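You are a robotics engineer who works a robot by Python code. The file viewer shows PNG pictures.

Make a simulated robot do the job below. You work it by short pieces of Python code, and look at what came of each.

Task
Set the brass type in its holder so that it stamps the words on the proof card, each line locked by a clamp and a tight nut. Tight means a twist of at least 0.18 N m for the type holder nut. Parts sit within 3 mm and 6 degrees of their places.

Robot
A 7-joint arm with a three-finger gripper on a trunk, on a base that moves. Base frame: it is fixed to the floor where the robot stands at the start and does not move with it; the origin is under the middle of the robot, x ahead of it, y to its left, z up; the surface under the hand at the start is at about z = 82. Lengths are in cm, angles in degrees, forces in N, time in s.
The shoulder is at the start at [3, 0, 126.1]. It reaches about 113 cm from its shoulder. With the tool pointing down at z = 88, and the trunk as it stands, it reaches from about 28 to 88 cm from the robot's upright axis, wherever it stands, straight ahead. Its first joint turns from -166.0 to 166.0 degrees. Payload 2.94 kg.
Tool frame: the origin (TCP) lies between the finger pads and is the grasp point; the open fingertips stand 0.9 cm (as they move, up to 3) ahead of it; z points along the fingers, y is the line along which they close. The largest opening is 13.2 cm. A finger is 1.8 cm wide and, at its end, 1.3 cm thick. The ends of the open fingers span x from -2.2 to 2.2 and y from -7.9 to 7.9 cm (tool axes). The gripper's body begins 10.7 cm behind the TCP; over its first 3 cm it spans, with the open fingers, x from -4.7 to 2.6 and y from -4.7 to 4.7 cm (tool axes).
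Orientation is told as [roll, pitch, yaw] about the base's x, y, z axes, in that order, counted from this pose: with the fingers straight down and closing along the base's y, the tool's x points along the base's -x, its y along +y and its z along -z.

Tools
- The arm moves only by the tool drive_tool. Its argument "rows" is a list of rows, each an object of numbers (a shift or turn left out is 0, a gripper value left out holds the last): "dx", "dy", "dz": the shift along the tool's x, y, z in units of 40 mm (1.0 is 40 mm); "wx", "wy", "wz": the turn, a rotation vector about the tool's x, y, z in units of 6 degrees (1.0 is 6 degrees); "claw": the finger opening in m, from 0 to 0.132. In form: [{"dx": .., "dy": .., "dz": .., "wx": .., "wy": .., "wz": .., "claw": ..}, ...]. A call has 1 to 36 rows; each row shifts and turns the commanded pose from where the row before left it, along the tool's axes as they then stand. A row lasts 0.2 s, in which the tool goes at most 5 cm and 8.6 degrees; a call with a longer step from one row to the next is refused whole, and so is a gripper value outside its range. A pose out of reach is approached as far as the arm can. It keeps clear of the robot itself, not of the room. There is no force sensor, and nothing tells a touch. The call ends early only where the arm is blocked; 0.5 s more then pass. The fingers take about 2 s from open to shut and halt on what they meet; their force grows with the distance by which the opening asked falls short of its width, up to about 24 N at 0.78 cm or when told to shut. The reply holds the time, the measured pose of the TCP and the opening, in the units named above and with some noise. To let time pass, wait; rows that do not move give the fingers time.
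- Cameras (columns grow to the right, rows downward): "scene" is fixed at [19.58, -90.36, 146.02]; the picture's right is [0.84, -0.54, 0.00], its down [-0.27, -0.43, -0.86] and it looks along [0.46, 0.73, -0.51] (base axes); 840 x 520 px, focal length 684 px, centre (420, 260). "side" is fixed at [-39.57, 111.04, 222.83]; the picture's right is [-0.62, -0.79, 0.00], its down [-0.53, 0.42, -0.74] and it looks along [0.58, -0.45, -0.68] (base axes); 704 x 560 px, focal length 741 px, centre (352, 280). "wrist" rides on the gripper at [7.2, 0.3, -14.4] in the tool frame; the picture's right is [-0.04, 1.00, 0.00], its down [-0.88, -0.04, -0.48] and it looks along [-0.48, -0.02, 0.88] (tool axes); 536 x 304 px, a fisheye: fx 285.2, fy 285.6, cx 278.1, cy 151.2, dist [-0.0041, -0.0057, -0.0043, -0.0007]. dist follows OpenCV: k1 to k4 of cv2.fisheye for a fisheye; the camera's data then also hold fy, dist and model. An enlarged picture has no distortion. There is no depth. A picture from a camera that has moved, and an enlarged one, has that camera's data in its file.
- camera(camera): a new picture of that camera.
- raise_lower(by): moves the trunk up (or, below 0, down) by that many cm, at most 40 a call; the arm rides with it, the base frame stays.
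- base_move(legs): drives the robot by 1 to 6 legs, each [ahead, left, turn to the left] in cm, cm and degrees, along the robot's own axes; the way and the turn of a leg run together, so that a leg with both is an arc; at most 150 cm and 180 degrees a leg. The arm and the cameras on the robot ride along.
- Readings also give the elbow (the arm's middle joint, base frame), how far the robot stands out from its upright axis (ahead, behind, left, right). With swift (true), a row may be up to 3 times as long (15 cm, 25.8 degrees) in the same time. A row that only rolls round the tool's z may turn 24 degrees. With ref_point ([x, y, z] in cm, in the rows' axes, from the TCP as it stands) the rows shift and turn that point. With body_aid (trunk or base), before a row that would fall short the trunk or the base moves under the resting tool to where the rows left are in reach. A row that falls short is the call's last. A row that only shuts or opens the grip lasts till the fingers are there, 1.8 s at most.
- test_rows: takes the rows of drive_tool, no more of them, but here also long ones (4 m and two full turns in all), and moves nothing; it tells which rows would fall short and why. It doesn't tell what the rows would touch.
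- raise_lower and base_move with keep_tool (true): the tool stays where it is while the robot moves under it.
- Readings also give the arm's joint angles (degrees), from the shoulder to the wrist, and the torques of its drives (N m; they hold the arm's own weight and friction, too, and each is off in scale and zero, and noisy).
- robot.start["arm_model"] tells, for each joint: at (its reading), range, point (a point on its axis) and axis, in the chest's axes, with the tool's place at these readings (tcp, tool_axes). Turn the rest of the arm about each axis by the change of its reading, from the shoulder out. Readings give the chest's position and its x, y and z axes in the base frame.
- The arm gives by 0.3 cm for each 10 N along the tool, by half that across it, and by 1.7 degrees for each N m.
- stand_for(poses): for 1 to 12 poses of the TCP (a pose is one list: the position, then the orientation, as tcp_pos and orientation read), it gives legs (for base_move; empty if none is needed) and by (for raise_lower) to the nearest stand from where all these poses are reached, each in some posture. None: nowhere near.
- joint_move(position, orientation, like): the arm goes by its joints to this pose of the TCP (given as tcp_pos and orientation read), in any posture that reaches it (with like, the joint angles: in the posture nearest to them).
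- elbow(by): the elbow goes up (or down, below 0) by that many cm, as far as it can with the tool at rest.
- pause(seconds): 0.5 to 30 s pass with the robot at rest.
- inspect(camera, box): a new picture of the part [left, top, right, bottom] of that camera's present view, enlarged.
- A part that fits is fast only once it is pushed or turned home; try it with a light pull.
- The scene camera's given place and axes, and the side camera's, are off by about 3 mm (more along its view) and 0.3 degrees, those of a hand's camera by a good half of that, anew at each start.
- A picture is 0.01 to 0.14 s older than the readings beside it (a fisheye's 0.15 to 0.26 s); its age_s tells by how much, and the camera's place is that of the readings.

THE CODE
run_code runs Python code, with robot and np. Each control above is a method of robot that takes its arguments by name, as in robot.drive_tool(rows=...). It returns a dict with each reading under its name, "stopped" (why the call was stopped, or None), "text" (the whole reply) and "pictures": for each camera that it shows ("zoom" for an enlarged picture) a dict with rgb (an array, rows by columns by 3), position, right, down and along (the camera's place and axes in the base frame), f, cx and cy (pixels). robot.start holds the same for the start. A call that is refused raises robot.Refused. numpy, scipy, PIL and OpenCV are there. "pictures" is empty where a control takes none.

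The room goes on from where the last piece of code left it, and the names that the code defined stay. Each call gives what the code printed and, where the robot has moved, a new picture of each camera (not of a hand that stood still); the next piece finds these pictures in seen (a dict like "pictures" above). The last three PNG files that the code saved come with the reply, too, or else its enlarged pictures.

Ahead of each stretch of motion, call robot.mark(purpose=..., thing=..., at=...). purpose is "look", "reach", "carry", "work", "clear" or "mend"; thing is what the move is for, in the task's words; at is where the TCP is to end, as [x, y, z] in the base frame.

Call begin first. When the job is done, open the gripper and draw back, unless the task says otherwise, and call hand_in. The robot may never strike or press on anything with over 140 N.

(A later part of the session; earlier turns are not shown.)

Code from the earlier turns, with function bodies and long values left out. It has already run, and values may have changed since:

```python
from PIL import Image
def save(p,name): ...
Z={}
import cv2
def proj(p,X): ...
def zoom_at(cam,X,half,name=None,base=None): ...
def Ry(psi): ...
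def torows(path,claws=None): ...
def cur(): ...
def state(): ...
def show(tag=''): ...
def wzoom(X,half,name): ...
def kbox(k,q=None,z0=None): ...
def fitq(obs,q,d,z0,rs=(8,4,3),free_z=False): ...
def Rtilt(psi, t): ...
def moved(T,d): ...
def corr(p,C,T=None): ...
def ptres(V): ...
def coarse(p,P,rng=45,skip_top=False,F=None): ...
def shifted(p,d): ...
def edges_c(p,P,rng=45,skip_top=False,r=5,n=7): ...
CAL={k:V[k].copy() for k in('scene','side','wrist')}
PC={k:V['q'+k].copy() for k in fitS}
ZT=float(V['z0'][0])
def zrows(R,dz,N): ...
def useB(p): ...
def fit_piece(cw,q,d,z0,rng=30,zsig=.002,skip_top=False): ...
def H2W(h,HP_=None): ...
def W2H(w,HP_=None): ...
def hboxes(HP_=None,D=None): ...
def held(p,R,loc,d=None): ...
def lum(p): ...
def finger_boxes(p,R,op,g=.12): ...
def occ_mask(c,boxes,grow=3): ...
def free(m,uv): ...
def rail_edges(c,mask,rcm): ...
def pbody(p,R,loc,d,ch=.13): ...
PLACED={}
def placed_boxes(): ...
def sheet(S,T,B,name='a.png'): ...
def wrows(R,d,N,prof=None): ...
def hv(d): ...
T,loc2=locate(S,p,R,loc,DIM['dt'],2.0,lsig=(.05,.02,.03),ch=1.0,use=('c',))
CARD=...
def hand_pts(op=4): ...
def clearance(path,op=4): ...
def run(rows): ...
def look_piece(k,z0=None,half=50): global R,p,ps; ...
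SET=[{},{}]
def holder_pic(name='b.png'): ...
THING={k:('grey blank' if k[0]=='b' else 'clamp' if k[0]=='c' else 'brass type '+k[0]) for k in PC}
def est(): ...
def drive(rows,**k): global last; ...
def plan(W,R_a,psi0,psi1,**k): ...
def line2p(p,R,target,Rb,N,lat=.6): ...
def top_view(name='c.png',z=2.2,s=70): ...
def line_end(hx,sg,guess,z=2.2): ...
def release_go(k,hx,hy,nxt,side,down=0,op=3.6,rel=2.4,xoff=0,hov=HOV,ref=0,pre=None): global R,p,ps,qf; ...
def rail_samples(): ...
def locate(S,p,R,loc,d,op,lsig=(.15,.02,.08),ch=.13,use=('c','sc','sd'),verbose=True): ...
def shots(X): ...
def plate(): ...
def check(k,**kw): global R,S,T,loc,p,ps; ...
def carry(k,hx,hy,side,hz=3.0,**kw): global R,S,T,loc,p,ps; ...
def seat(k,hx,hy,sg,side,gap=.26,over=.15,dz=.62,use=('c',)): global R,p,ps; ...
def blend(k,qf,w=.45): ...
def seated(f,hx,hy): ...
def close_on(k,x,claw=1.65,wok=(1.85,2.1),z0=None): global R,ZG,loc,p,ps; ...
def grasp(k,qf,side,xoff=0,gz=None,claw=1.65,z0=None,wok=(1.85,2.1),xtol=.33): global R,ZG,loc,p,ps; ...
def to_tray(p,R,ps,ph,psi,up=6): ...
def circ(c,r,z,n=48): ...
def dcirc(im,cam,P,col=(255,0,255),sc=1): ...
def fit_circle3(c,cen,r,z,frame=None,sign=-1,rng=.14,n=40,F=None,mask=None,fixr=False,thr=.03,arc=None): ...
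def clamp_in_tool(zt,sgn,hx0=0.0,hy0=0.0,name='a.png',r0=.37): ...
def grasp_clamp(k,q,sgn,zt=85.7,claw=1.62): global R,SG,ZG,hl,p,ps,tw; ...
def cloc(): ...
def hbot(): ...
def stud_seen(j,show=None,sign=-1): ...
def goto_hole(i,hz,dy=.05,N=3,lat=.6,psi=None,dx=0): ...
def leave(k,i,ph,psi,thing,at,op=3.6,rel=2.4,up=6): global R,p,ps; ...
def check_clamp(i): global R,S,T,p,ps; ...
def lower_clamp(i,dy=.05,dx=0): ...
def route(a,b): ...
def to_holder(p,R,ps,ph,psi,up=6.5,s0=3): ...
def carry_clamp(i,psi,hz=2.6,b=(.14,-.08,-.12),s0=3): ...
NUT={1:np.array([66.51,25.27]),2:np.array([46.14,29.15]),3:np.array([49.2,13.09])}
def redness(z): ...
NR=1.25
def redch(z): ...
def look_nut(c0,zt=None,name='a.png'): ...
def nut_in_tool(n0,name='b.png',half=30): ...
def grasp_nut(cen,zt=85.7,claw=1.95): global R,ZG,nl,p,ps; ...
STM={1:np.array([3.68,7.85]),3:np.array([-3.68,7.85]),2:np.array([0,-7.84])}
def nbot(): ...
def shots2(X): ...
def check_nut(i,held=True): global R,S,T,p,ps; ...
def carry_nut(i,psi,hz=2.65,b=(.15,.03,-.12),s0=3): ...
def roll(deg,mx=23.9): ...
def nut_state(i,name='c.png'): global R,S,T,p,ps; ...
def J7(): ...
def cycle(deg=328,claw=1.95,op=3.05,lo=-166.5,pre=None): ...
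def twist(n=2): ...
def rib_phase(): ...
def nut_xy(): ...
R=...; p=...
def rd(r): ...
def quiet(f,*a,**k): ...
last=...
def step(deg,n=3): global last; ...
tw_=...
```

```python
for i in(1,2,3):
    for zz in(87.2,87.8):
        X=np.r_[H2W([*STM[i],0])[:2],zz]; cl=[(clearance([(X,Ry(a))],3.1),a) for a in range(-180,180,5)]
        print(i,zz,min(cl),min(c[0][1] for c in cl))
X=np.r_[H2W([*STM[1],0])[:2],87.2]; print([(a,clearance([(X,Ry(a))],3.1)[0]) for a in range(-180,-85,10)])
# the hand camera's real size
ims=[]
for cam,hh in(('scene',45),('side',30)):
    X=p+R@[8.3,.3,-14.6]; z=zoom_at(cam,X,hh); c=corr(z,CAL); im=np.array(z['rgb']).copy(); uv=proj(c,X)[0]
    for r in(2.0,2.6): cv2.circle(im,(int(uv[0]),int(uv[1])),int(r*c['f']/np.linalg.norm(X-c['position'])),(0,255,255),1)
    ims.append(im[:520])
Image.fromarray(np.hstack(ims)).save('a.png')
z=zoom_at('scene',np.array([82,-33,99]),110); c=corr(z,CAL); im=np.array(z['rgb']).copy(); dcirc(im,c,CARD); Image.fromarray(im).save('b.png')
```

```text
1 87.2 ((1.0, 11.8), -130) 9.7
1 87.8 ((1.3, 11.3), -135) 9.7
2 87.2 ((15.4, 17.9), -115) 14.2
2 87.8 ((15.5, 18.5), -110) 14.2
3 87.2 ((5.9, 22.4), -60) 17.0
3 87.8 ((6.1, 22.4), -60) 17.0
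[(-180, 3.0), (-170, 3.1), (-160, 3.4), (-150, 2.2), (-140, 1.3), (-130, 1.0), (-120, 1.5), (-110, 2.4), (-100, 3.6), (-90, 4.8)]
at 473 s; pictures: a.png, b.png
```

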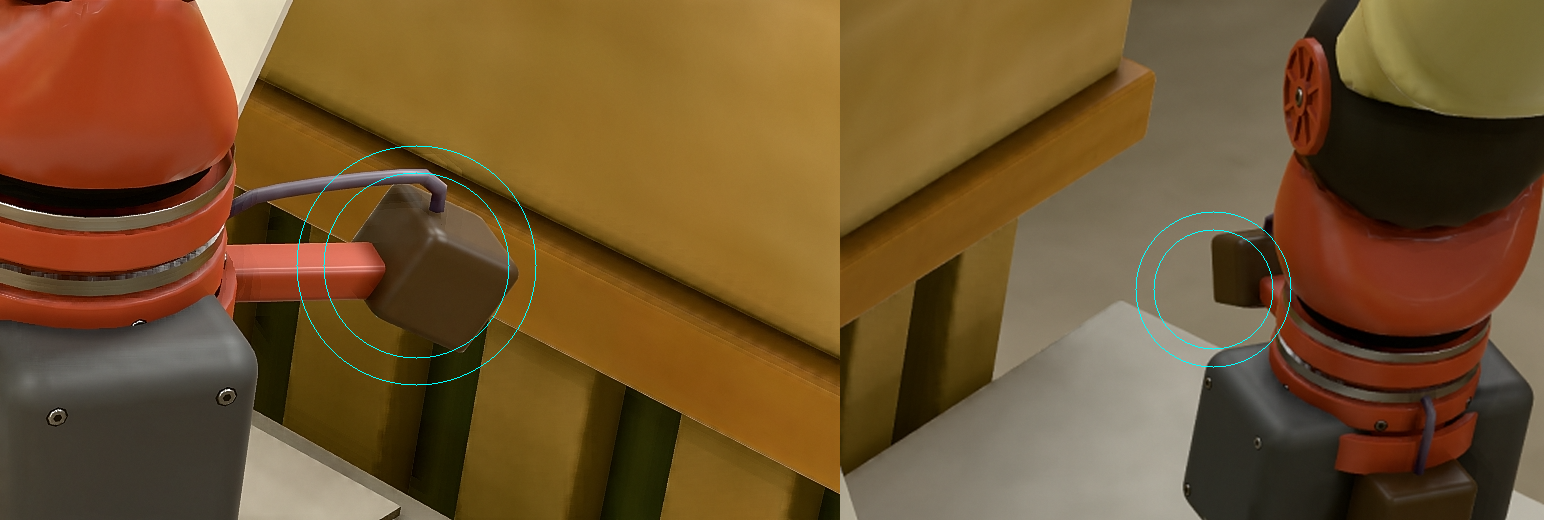

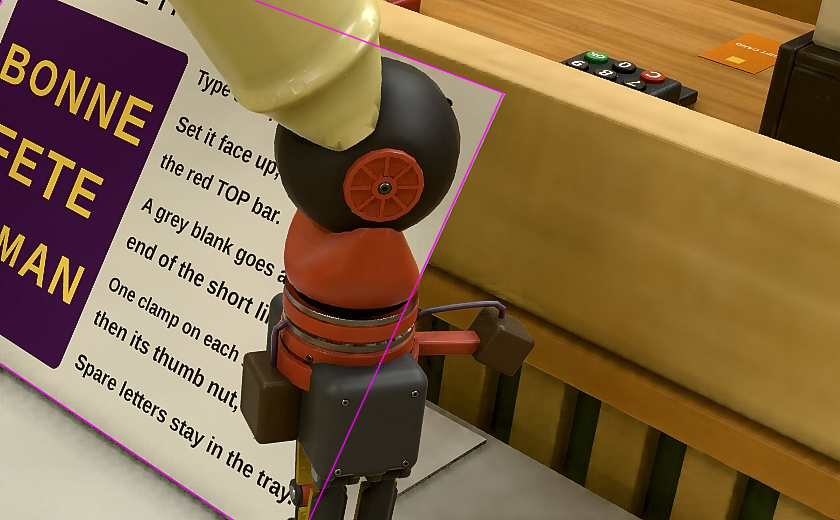

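```python
THING['nut']='thumb nut'
p,R,ps=est(); print(ps)
ph=np.r_[NUT[1],ZT+6.0]
leave('nut',3,ph,-65,'thumb nut',[ph[0],ph[1],85.7],op=3.9,rel=3.05)
cen=look_nut(NUT[1]); print('P in tool',R.T@(np.r_[PC['P'][:2],83]-p))
z=zoom_at('scene',H2W([-1,6,1.5]),36); save(z,'b.png')
```

```text
-201.51774677577012
t 473.6 tcp [67.74, -42.17, 87.13] [-0.3, 0.1, 157.9] w 3.09 stop None miss [-0.04  0.06 -0.08] | J [31.0, 39.9, 33.2, 71.5, 0.6, 35.0, 170.6] | T [1.58, -27.47, -29.77, -7.48, 0.12, -0.15, 0.12]
25 clear (5.7, 16.1)
t 479.7 tcp [66.97, 25.3, 88.43] [-0.1, -0.2, -65.4] w 3.88 stop None miss [0.43 0.03 0.06] | J [-31.9, 38.5, 33.2, 72.2, -0.3, 35.9, 97.6] | T [0.23, -27.63, -29.41, -7.38, 0.2, -0.21, 0.09]
[66.97 25.29 88.44] [66.51 25.27 88.43] -65.40250532121348 [ 0.01 -0.21]
nut [66.43 25.24] moved [-0.08 -0.03] 1.256 40 0.006 in tool [ 0.19 -0.5   5.06]
P in tool [-3.7  -1.7   5.46]
at 480 s; pictures: scene, wrist, side, a.png, b.png
```

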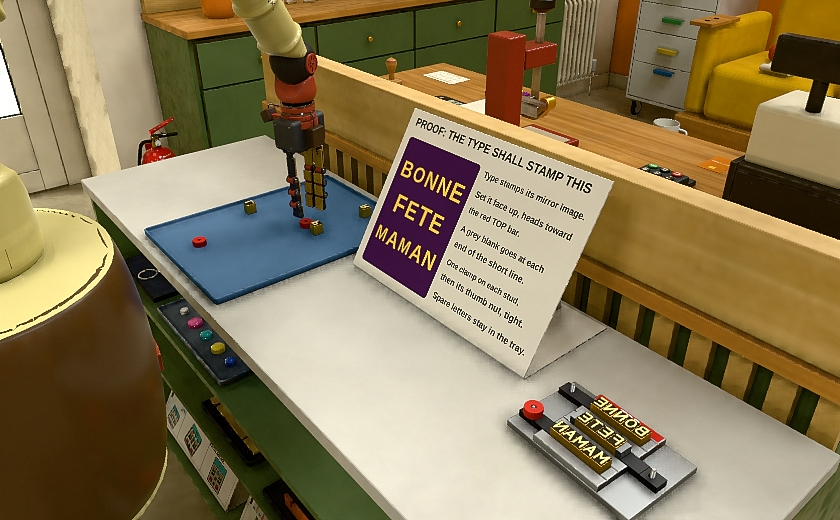

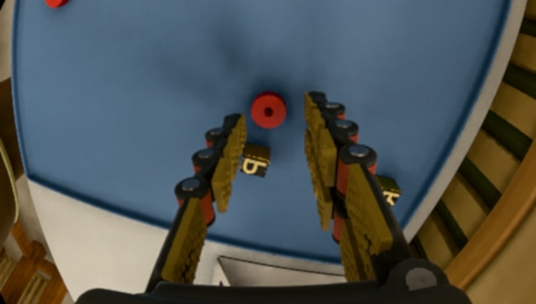

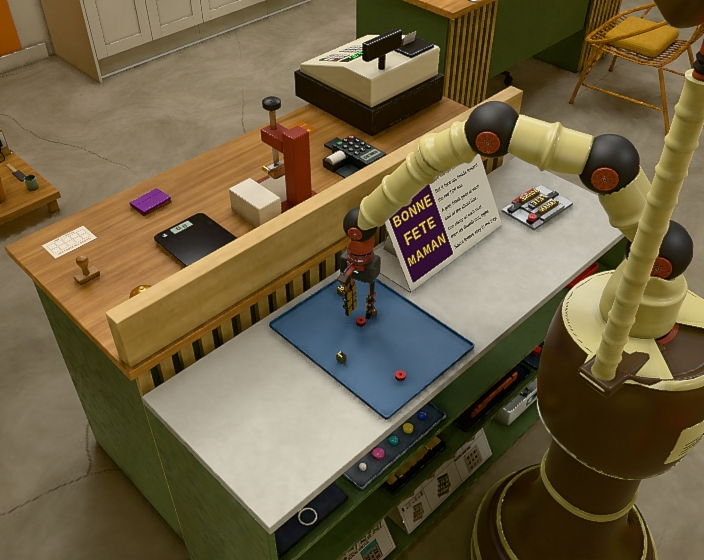

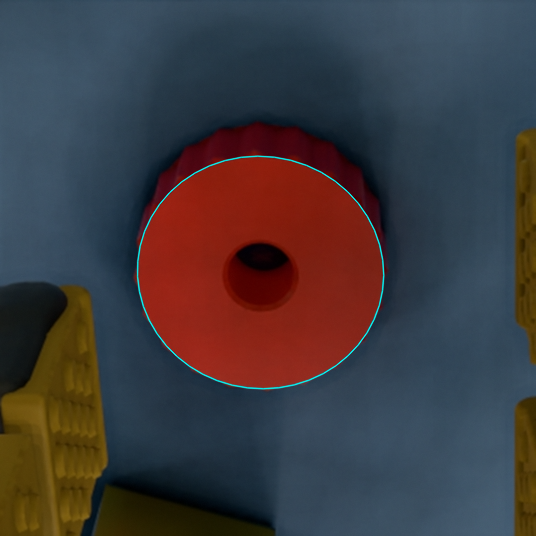

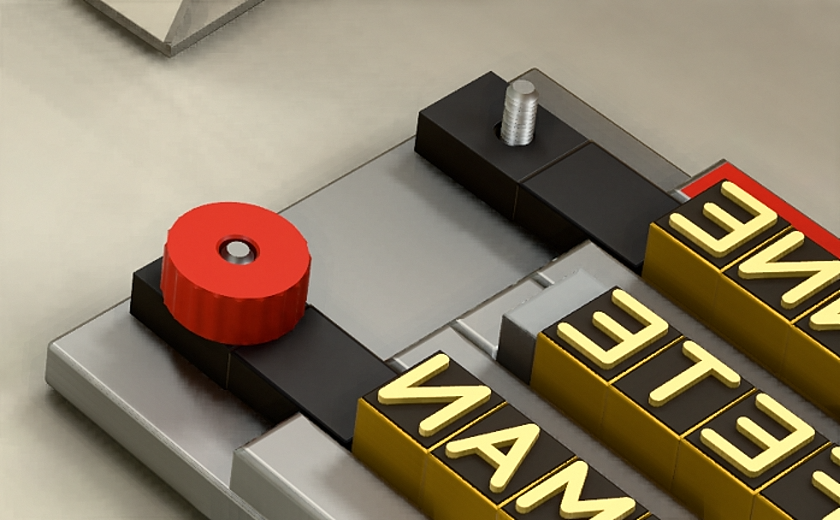

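```python
def nut_in_tool(n0,name='b.png',half=30):
    pp,RR=Z['W']['tool']; z=wzoom(pp+RR@n0,half,'t'); c=corr(z,CAL,(np.zeros(3),np.diag([1.,-1,-1]))); F=redch(z)
    b=fit_circle3(c,[n0[0],-n0[1]],NR,-n0[2],sign=-1,rng=.35,F=F,fixr=True,arc=(120,240))
    cen,r,n,e=fit_circle3(c,b[0],NR,-n0[2],sign=-1,rng=.08,F=F,n=72)
    print('nut in tool',np.round([cen[0],-cen[1]],3).tolist(),r,n,e)
    im=np.clip(255*(np.array(z['rgb'])/255.)**.7,0,255).astype('uint8'); dcirc(im,c,circ(cen,r,-n0[2]),(0,255,255)); dcirc(im,c,circ(cen,.385,-n0[2]),(0,255,255))
    Image.fromarray(im).save(name); return np.array([cen[0],-cen[1],n0[2]])
PLACED['n3']=(-3.68,7.85,[2.6,2.6,1.95])
grasp_nut(NUT[1]+.7*(cen-NUT[1]),zt=85.68)
assert abs(nl[0])<.2 and 2.3<last['gripper_width']<2.55
h=carry_nut(1,137,hz=2.7,b=(.15,.08,-.12)); 
```

```text
t 481.1 tcp [66.35, 25.14, 85.74] [-0.1, -0.3, -65.4] w 3.88 stop None miss [-0.11 -0.12  0.07] | J [-32.1, 40.6, 34.1, 71.5, -0.3, 33.6, 97.8] | T [1.21, -28.05, -29.09, -6.31, 0.16, -0.31, 0.15]
at [66.38 25.14 85.71] aim [66.46 25.25 85.68]
nut [66.44 25.25] moved [-0.02  0.01] 1.252 39 0.003 in tool [0.09 0.11 2.33]
t 482.4 tcp [66.34, 25.19, 85.74] [0.0, 0.0, -65.4] w 2.49 stop None miss [-0.01  0.05  0.  ] | J [-32.1, 40.5, 34.3, 71.6, 0.0, 33.3, 97.5] | T [1.64, -27.57, -30.31, -7.29, 0.36, -0.03, 0.08]
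nut in tool [0.153, 0.044] 1.248 59 0.003
33 clear (4.0, 13.1)
t 490.1 tcp [74.81, -41.51, 89.18] [0.0, -0.1, 136.8] w 2.49 stop None miss [-0.14  0.02  0.09] | J [27.5, 46.5, 27.7, 62.5, 0.1, 43.2, -164.3] | T [1.52, -30.39, -31.25, -8.12, 0.13, -0.26, -0.02]
nut in tool [0.148, 0.047] 1.247 57 0.003
hand corr [ 0.04 -0.01 -0.09  0.01  0.    0.01] loc [0.15 0.04 3.3 ] {'m': (5, 0.5), 'l': (4, 0.2), 'r': (17, 0.3), 'c': (9, 0.2)}
nut bottom [3.38 7.72 2.81] off [-0.3  -0.13] tilt [-0.12  0.09]
at 490 s; pictures: scene, wrist, side, a.png, b.png, c.png
```

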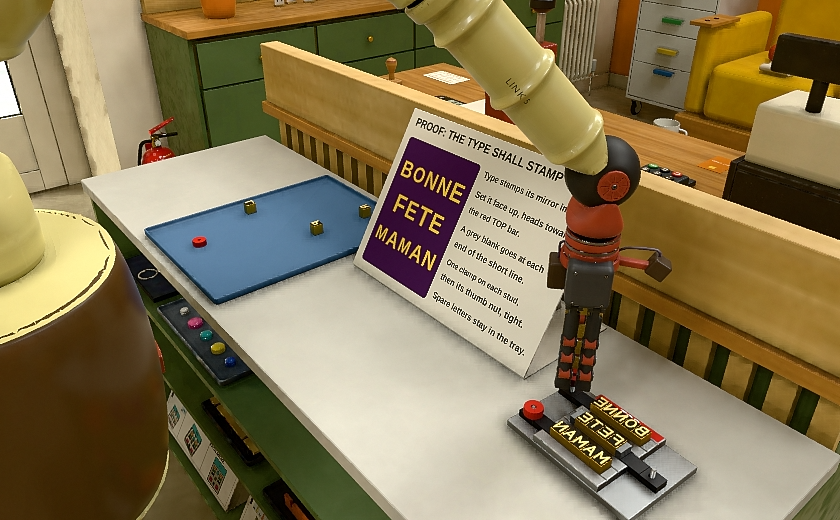

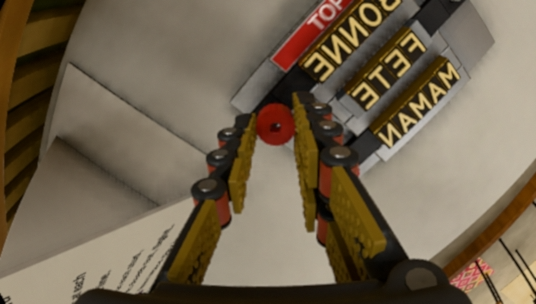

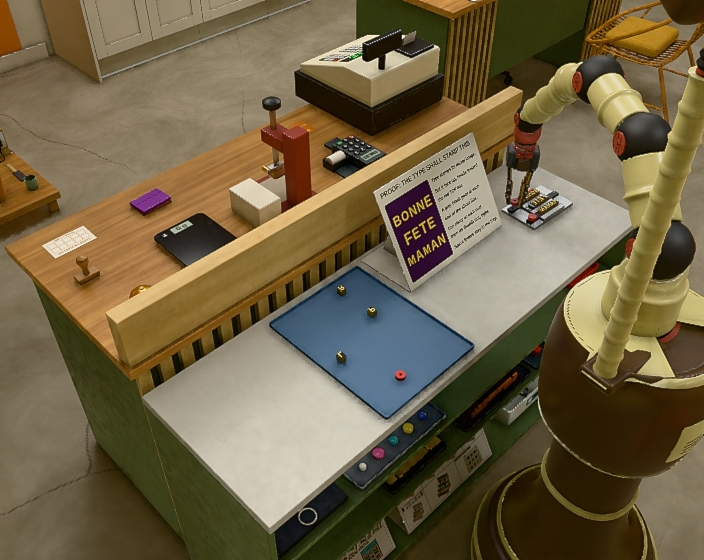

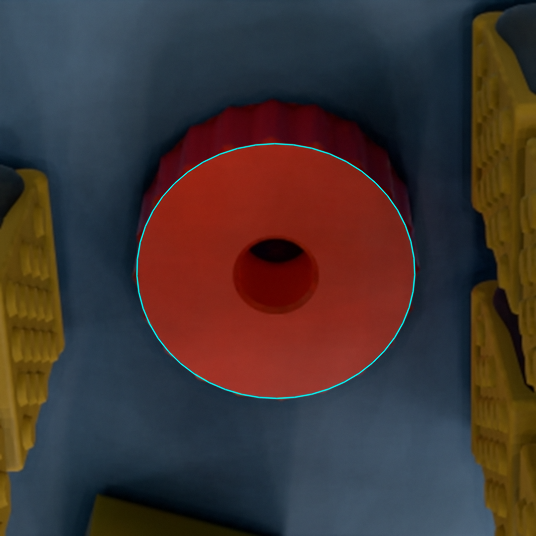

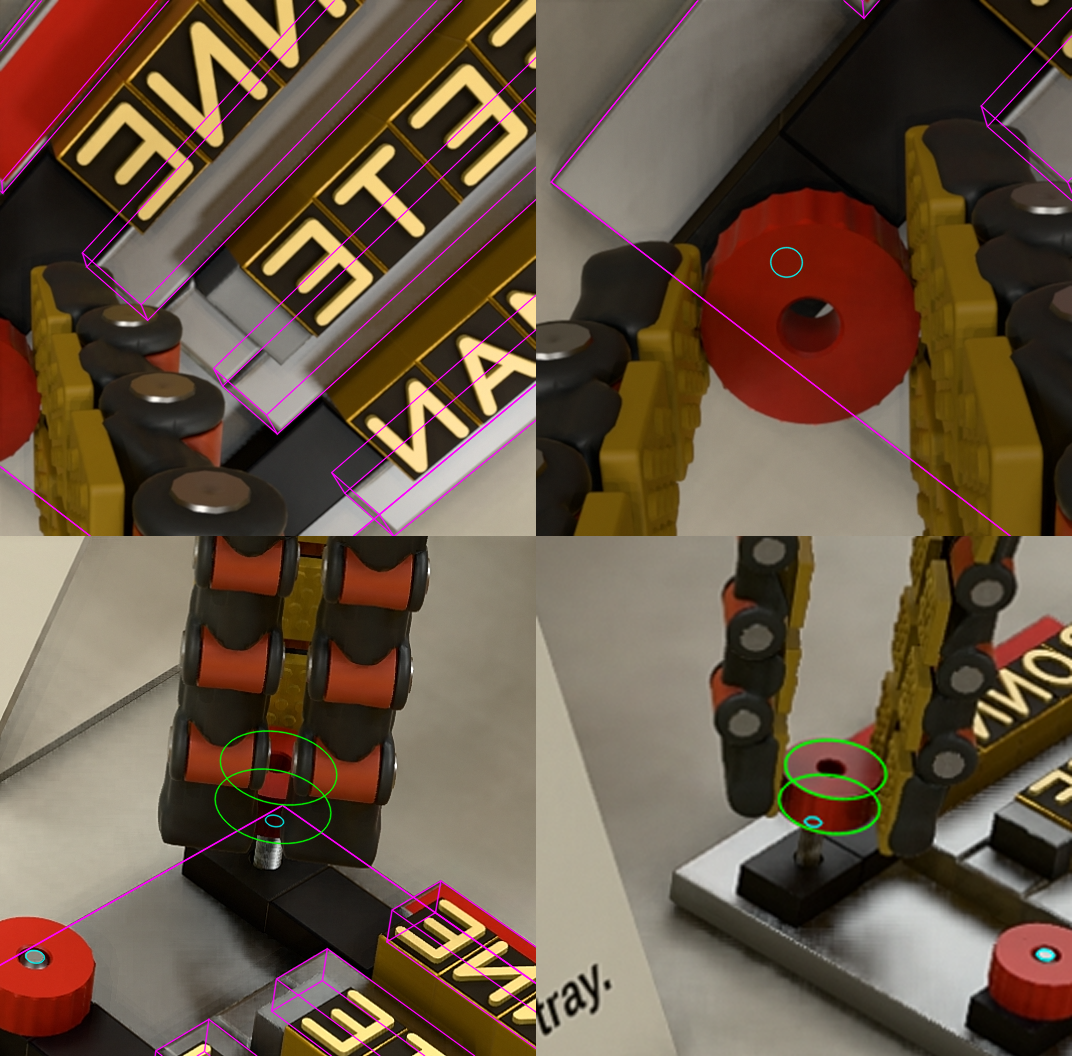

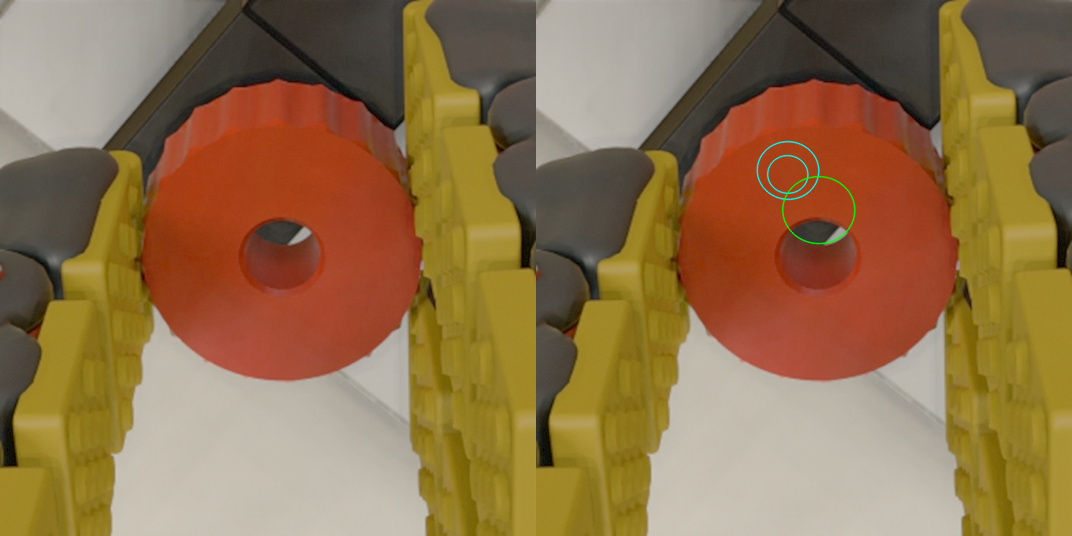

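```python
nl[:2]=[.15,.045]; Rg=Ry(ps)
drive(torows(line2p(T[0],T[1],T[0]+hv([.26,.03,-.4]),Rg,3,lat=.7))+SET); h=check_nut(1)
```

```text
t 491.1 tcp [74.92, -41.54, 88.79] [0.0, -0.1, 136.8] w 2.49 stop None miss [-0.15 -0.08  0.01] | J [27.4, 47.0, 27.6, 62.1, 0.2, 43.1, -164.3] | T [0.71, -30.71, -31.3, -8.09, -0.04, -0.15, 0.23]
nut in tool [0.149, 0.047] 1.247 56 0.002
hand corr [ 0.13  0.07 -0.04  0.01 -0.    0.01] loc [0.15 0.04 3.3 ] {'m': (6, 0.2), 'l': (4, 0.1), 'r': (18, 0.2), 'c': (9, 0.1)}
nut bottom [3.62 7.85 2.44] off [-0.06  0.  ] tilt [-0.13  0.07]
at 491 s; pictures: scene, wrist, side, b.png, c.png
```

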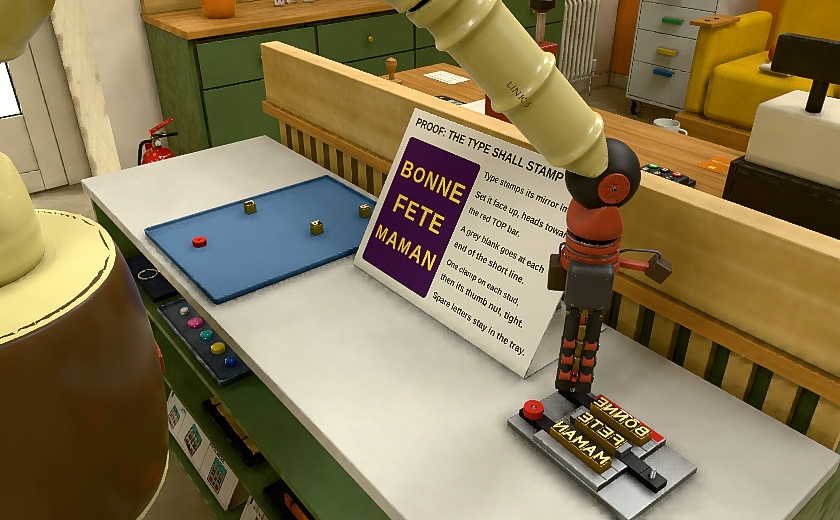

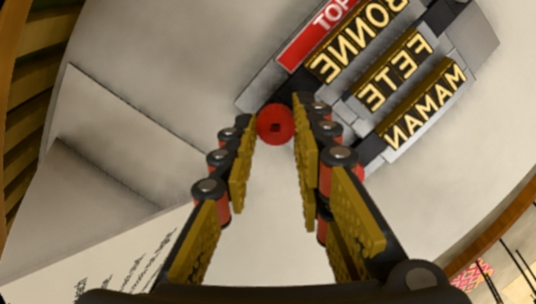

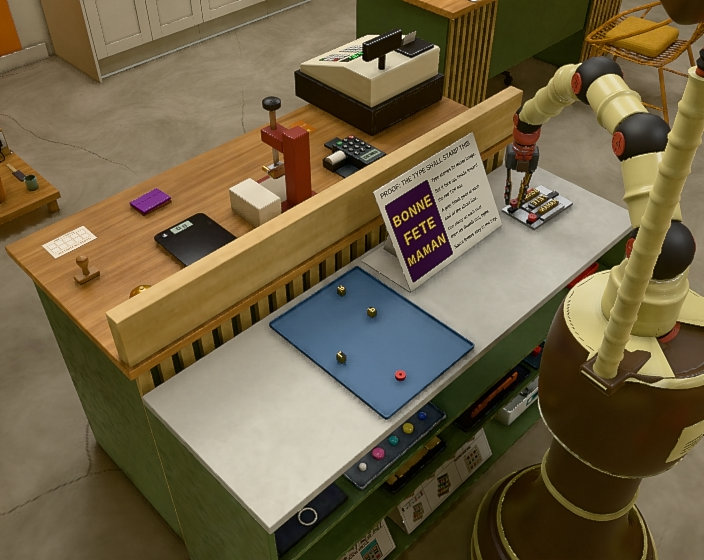

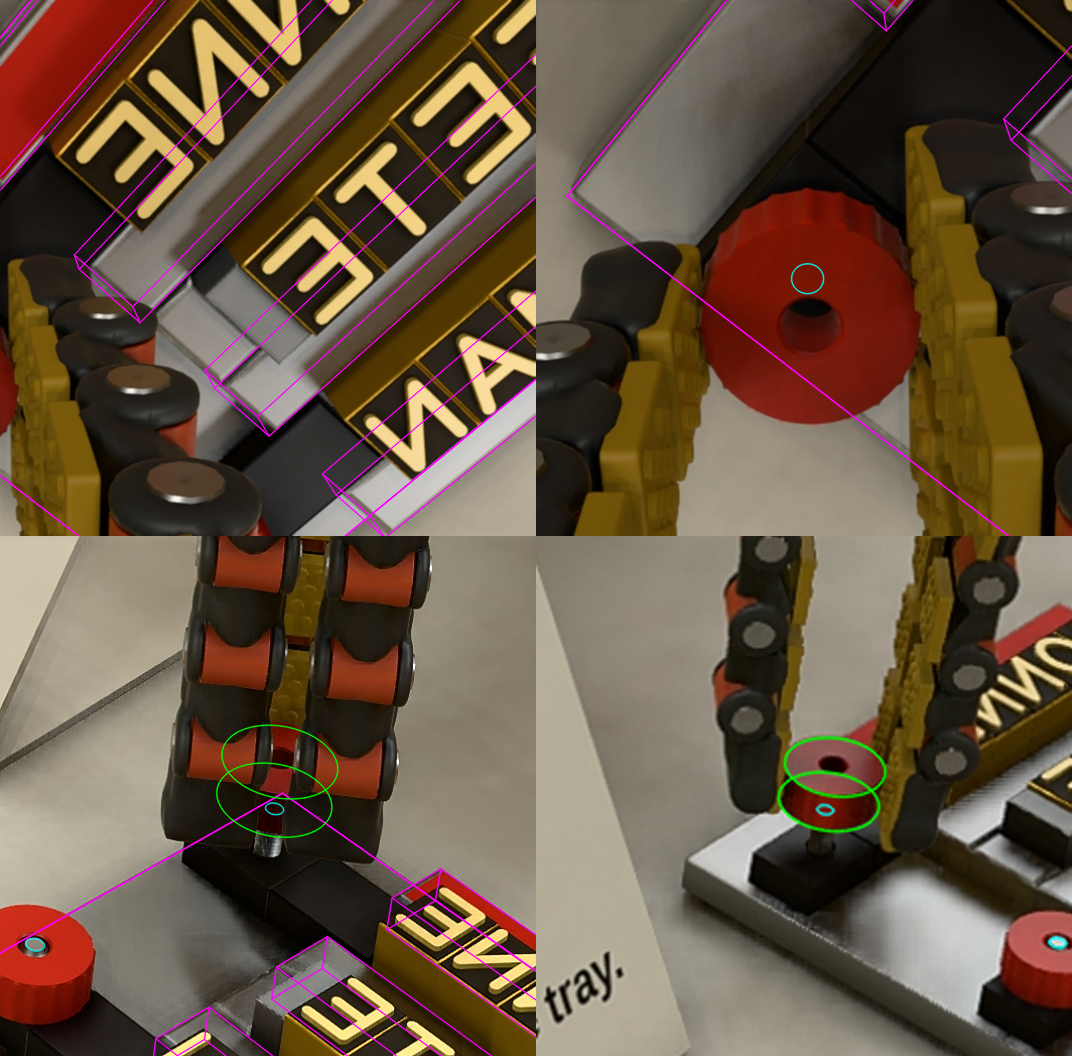

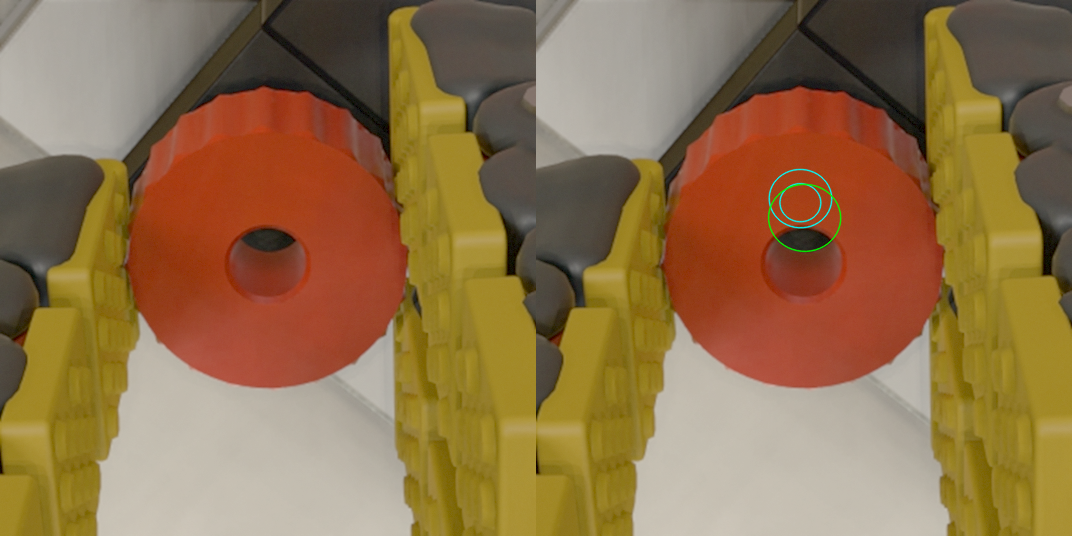

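```python
drive(wrows(Rg,hv([.05,0,-.12]),1)+wrows(Rg,[0,0,-1.06],5)+SET); h=check_nut(1); dep=nut_state(1,'a.png')
```

```text
t 492.8 tcp [75.13, -41.6, 87.65] [0.1, 0.0, 136.8] w 2.49 stop None miss [ 0.16 -0.06  0.04] | J [27.4, 48.1, 27.7, 61.4, 0.0, 42.6, -164.0] | T [-1.51, -28.68, -30.02, -7.25, 0.99, -0.22, 0.11]
nut in tool [0.123, 0.061] 1.249 56 0.003
hand corr [ 0.09  0.05 -0.06  0.01 -0.    0.01] loc [0.15 0.04 3.3 ] {'m': (4, 0.2), 'l': (3, 0.1), 'r': (16, 0.2), 'c': (8, 0.1)}
nut bottom [3.66 7.72 1.41] off [-0.02 -0.13] tilt [-0.16 -0.09]
nut in tool 0.123 0.062 r 1.249 | stud below nut top 0.382 (r 0.194 n 33 e 0.002 dy -0.011) | tips [3.59 7.86 1.75] off [-0.09  0.01]
at 493 s; pictures: scene, wrist, side, b.png, c.png, a.png
```

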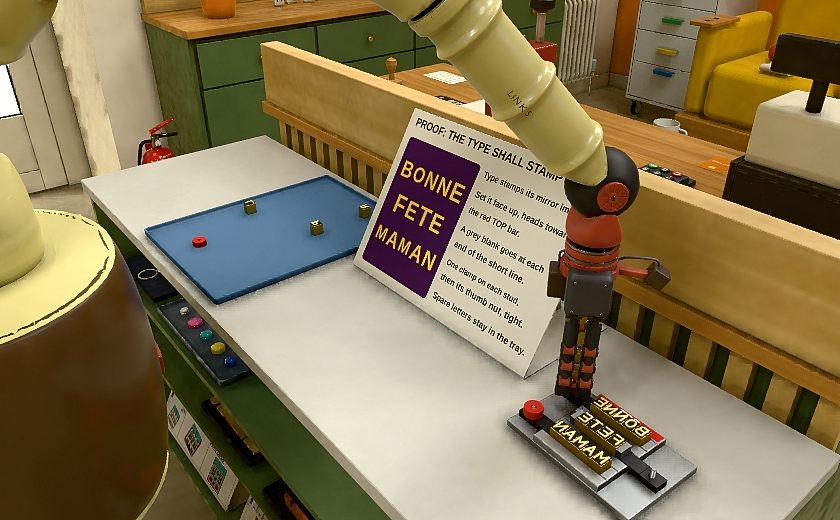

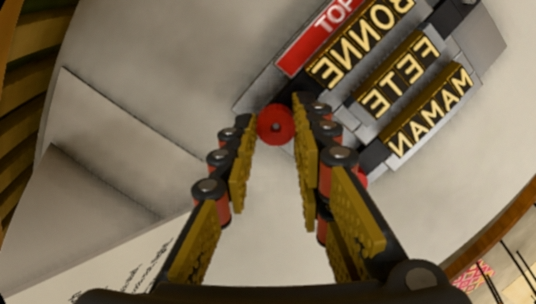

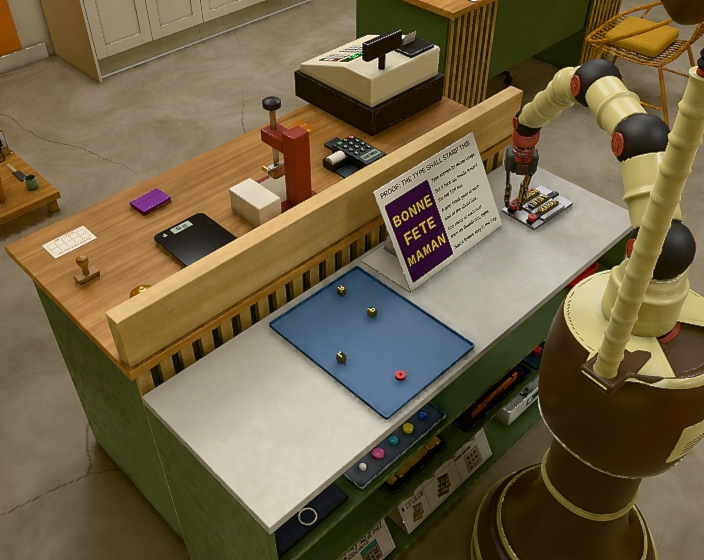

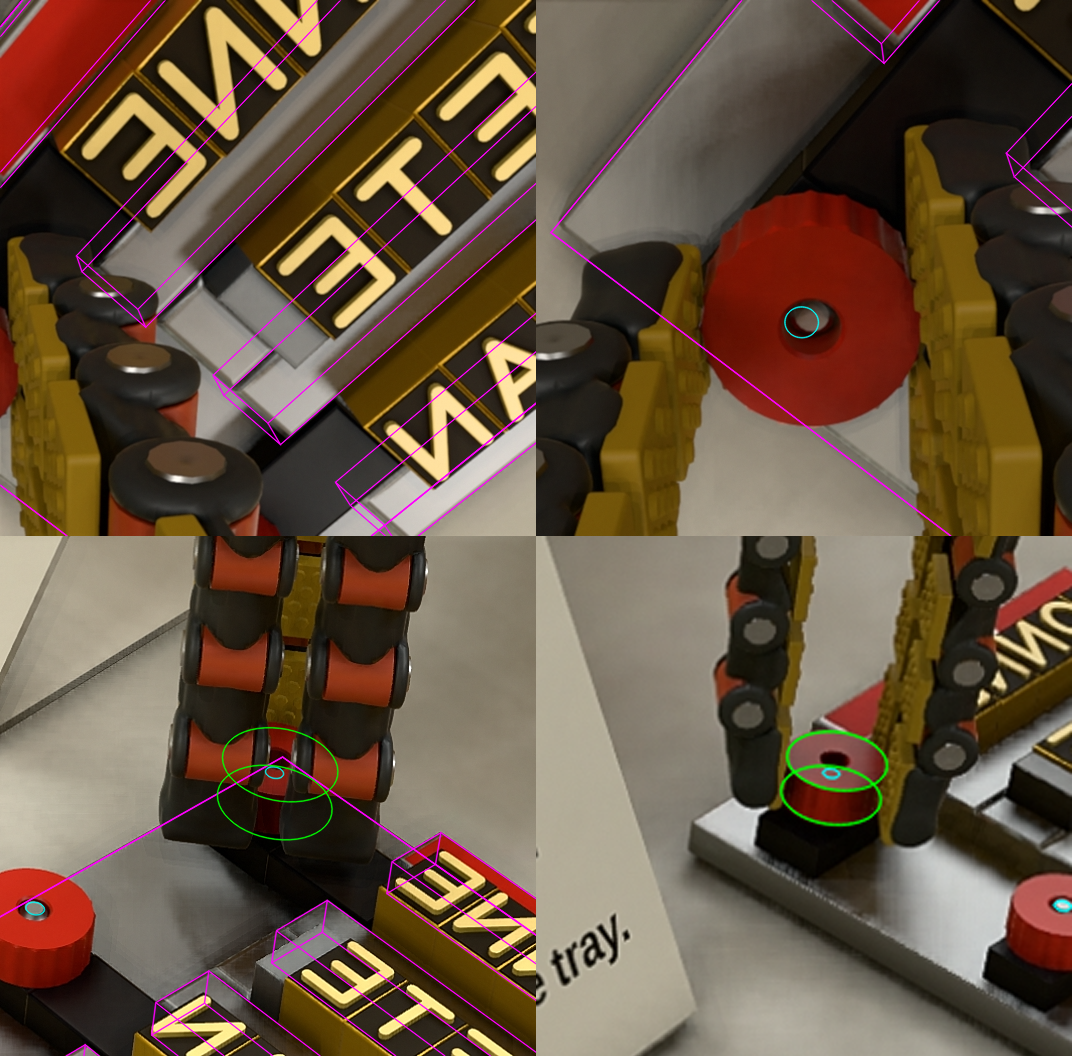

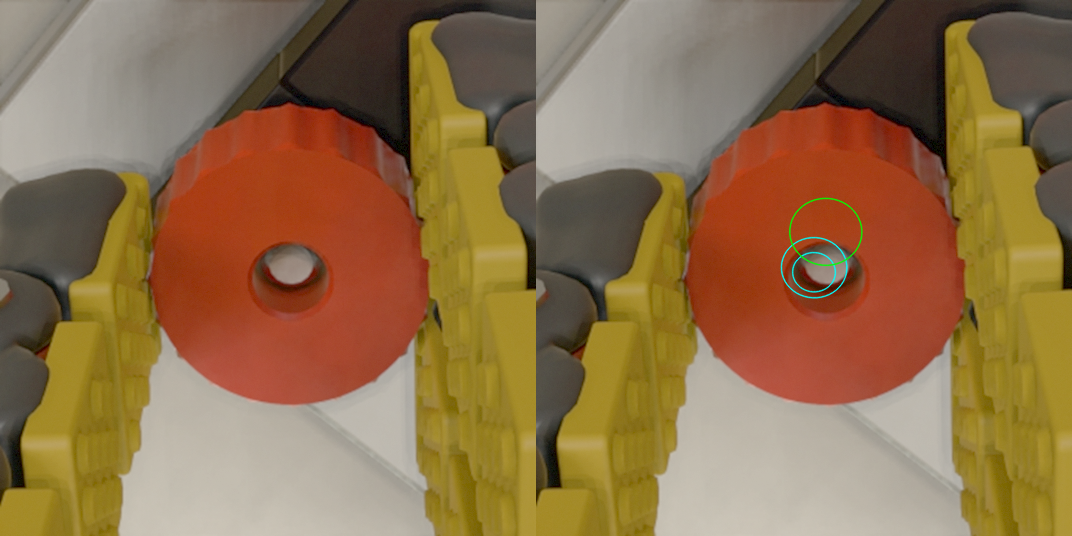

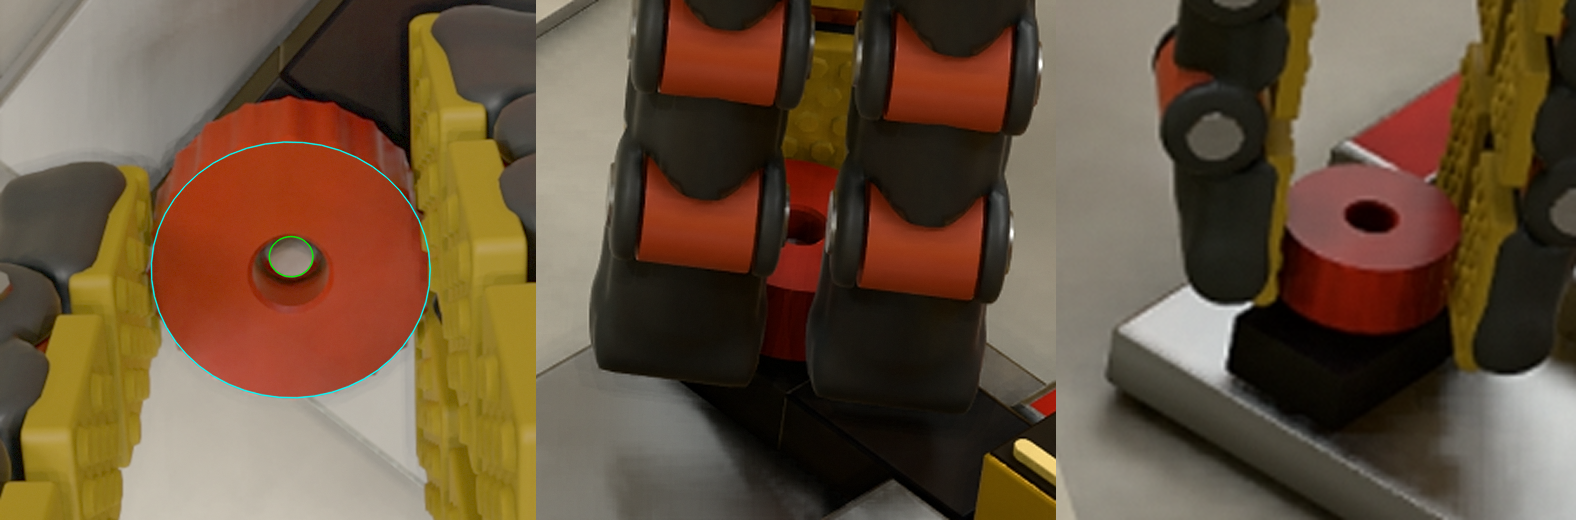

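```python
robot.mark(purpose='work',thing='thumb nut',at=[float(v) for v in H2W([*STM[1],1.0])+[0,0,3.3]])
drive(wrows(R,[.01,-.15,-.03],1)+roll(328)+SET); dep=nut_state(1,'a.png'); HIST=[.382,dep]
z=zoom_at('scene',np.array([82,-33,99]),110); c=corr(z,CAL); im=np.array(z['rgb']).copy(); dcirc(im,c,CARD); Image.fromarray(im).save('b.png')
```

```text
t 496.5 tcp [75.03, -41.71, 87.56] [0.1, -0.2, 168.3] w 2.43 stop None miss [-0.11  0.04 -0.06] | J [27.4, 48.3, 27.7, 61.3, -0.1, 42.5, 164.4] | T [1.76, -29.73, -32.14, -8.43, 0.07, -0.43, 0.16]
nut in tool -0.002 0.071 r 1.252 | stud below nut top 0.305 (r 0.194 n 40 e 0.002 dy -0.006) | tips [3.64 7.91 1.65] off [-0.04  0.06]
at 497 s; pictures: scene, wrist, side, a.png, b.png
```

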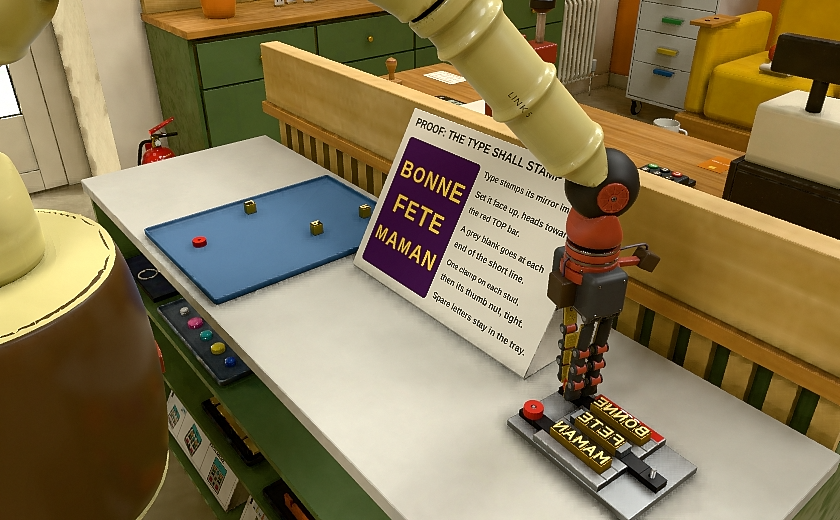

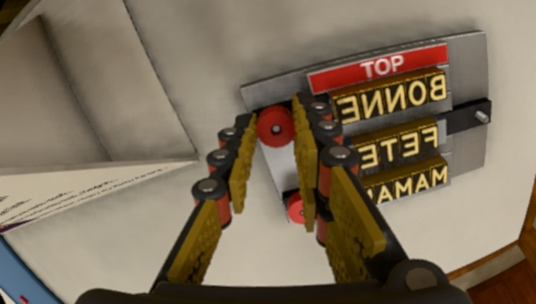

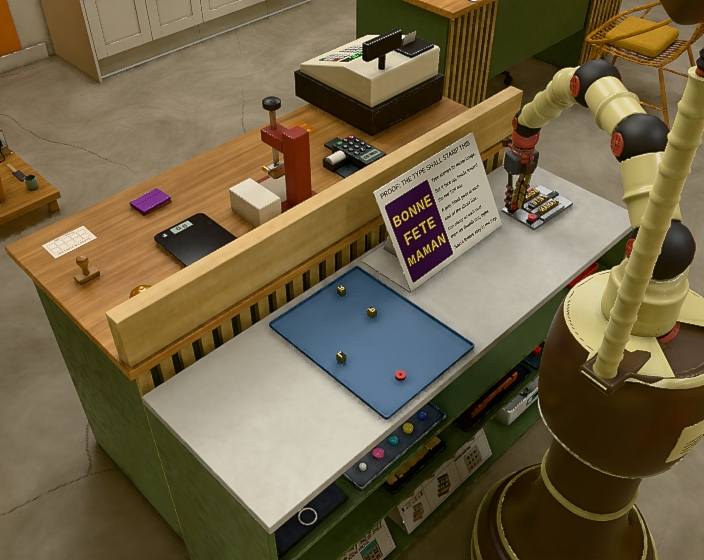

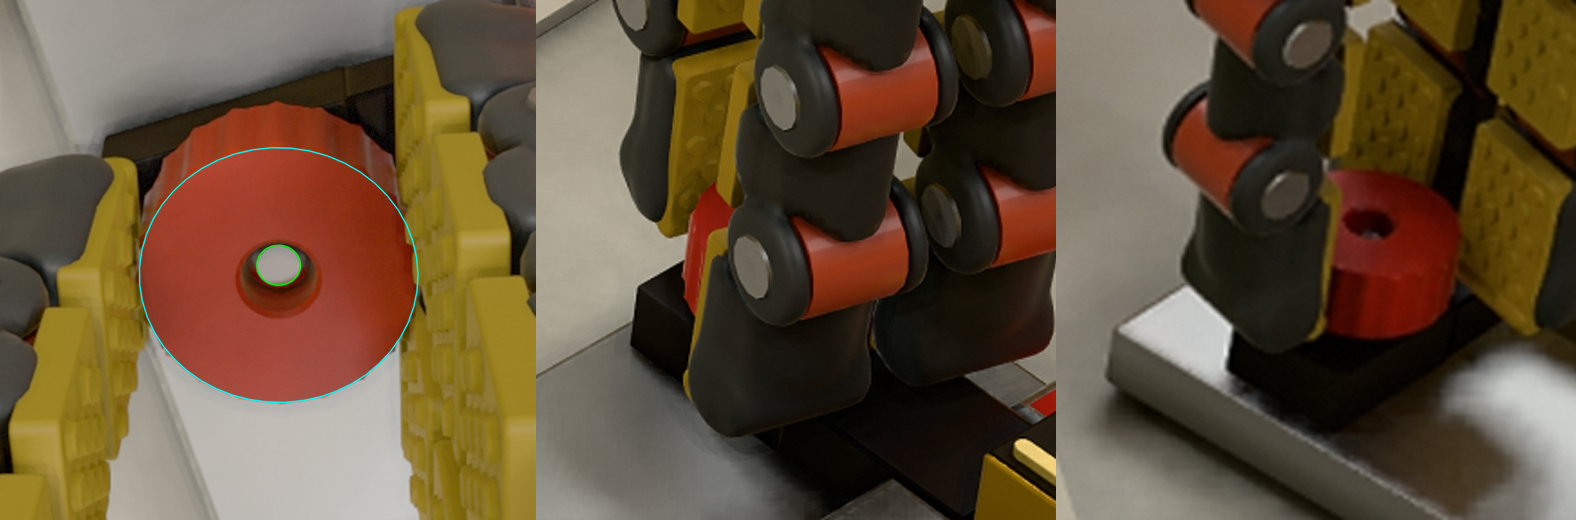

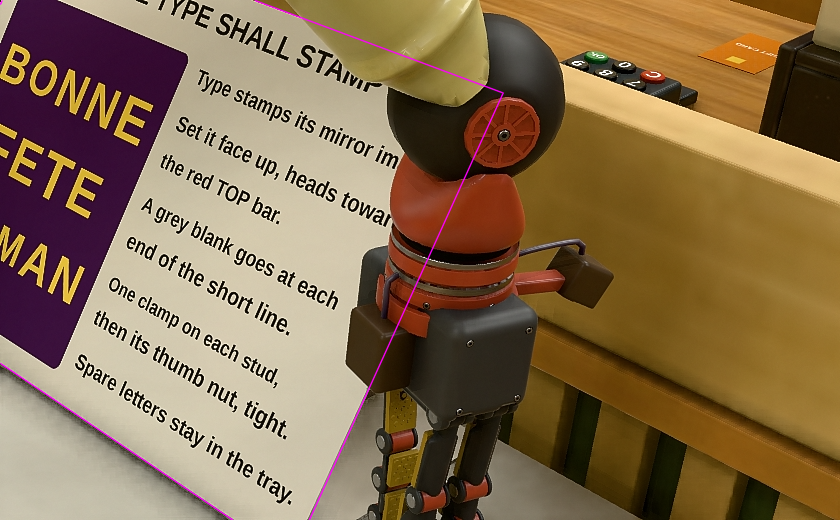

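```python
for k in range(3):
    cycle(deg=330,pre=[{'dz':.12/4}]); nl[2]-=.03; dep=nut_state(1,'abc'[k]+'.png'); HIST.append(dep)
    if HIST[-2]-dep<.055 or last['stopped']: break
print(np.round(HIST,3))
```

```text
t 505.0 tcp [74.99, -41.71, 87.24] [0.3, -0.1, 169.6] w 2.41 stop None miss [-0.04  0.   -0.2 ] | J [27.4, 48.4, 27.8, 61.4, -0.3, 42.1, 163.3] | T [-2.36, -31.72, -33.84, -9.07, 0.68, -0.3, 0.16]
nut in tool -0.060 0.019 r 1.263 | stud below nut top 0.210 (r 0.200 n 40 e 0.002 dy -0.008) | tips [3.59 7.92 1.35] off [-0.09  0.07]
t 513.7 tcp [75.12, -41.61, 87.2] [0.0, 0.0, 169.2] w 2.41 stop None miss [0.13 0.1  0.08] | J [27.4, 48.5, 27.6, 61.4, 0.0, 42.1, 163.3] | T [-1.84, -32.3, -32.75, -8.01, 0.83, 0.6, 0.07]
nut in tool -0.150 0.014 r 1.262 | stud below nut top 0.118 (r 0.201 n 40 e 0.002 dy -0.005) | tips [3.7  7.84 1.24] off [ 0.02 -0.01]
t 522.3 tcp [75.17, -41.63, 87.11] [0.2, 0.1, 169.1] w 2.45 stop None miss [ 0.05 -0.02  0.03] | J [27.4, 48.6, 27.6, 61.4, 0.0, 41.9, 163.4] | T [1.28, -29.71, -30.3, -6.81, 0.09, 0.65, 0.11]
nut in tool -0.116 0.060 r 1.257 | stud below nut top 0.022 (r 0.201 n 40 e 0.002 dy -0.004) | tips [3.71 7.87 1.2 ] off [0.03 0.02]
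[0.38 0.3  0.21 0.12 0.02]
at 522 s; pictures: scene, wrist, side, a.png, b.png, c.png
```

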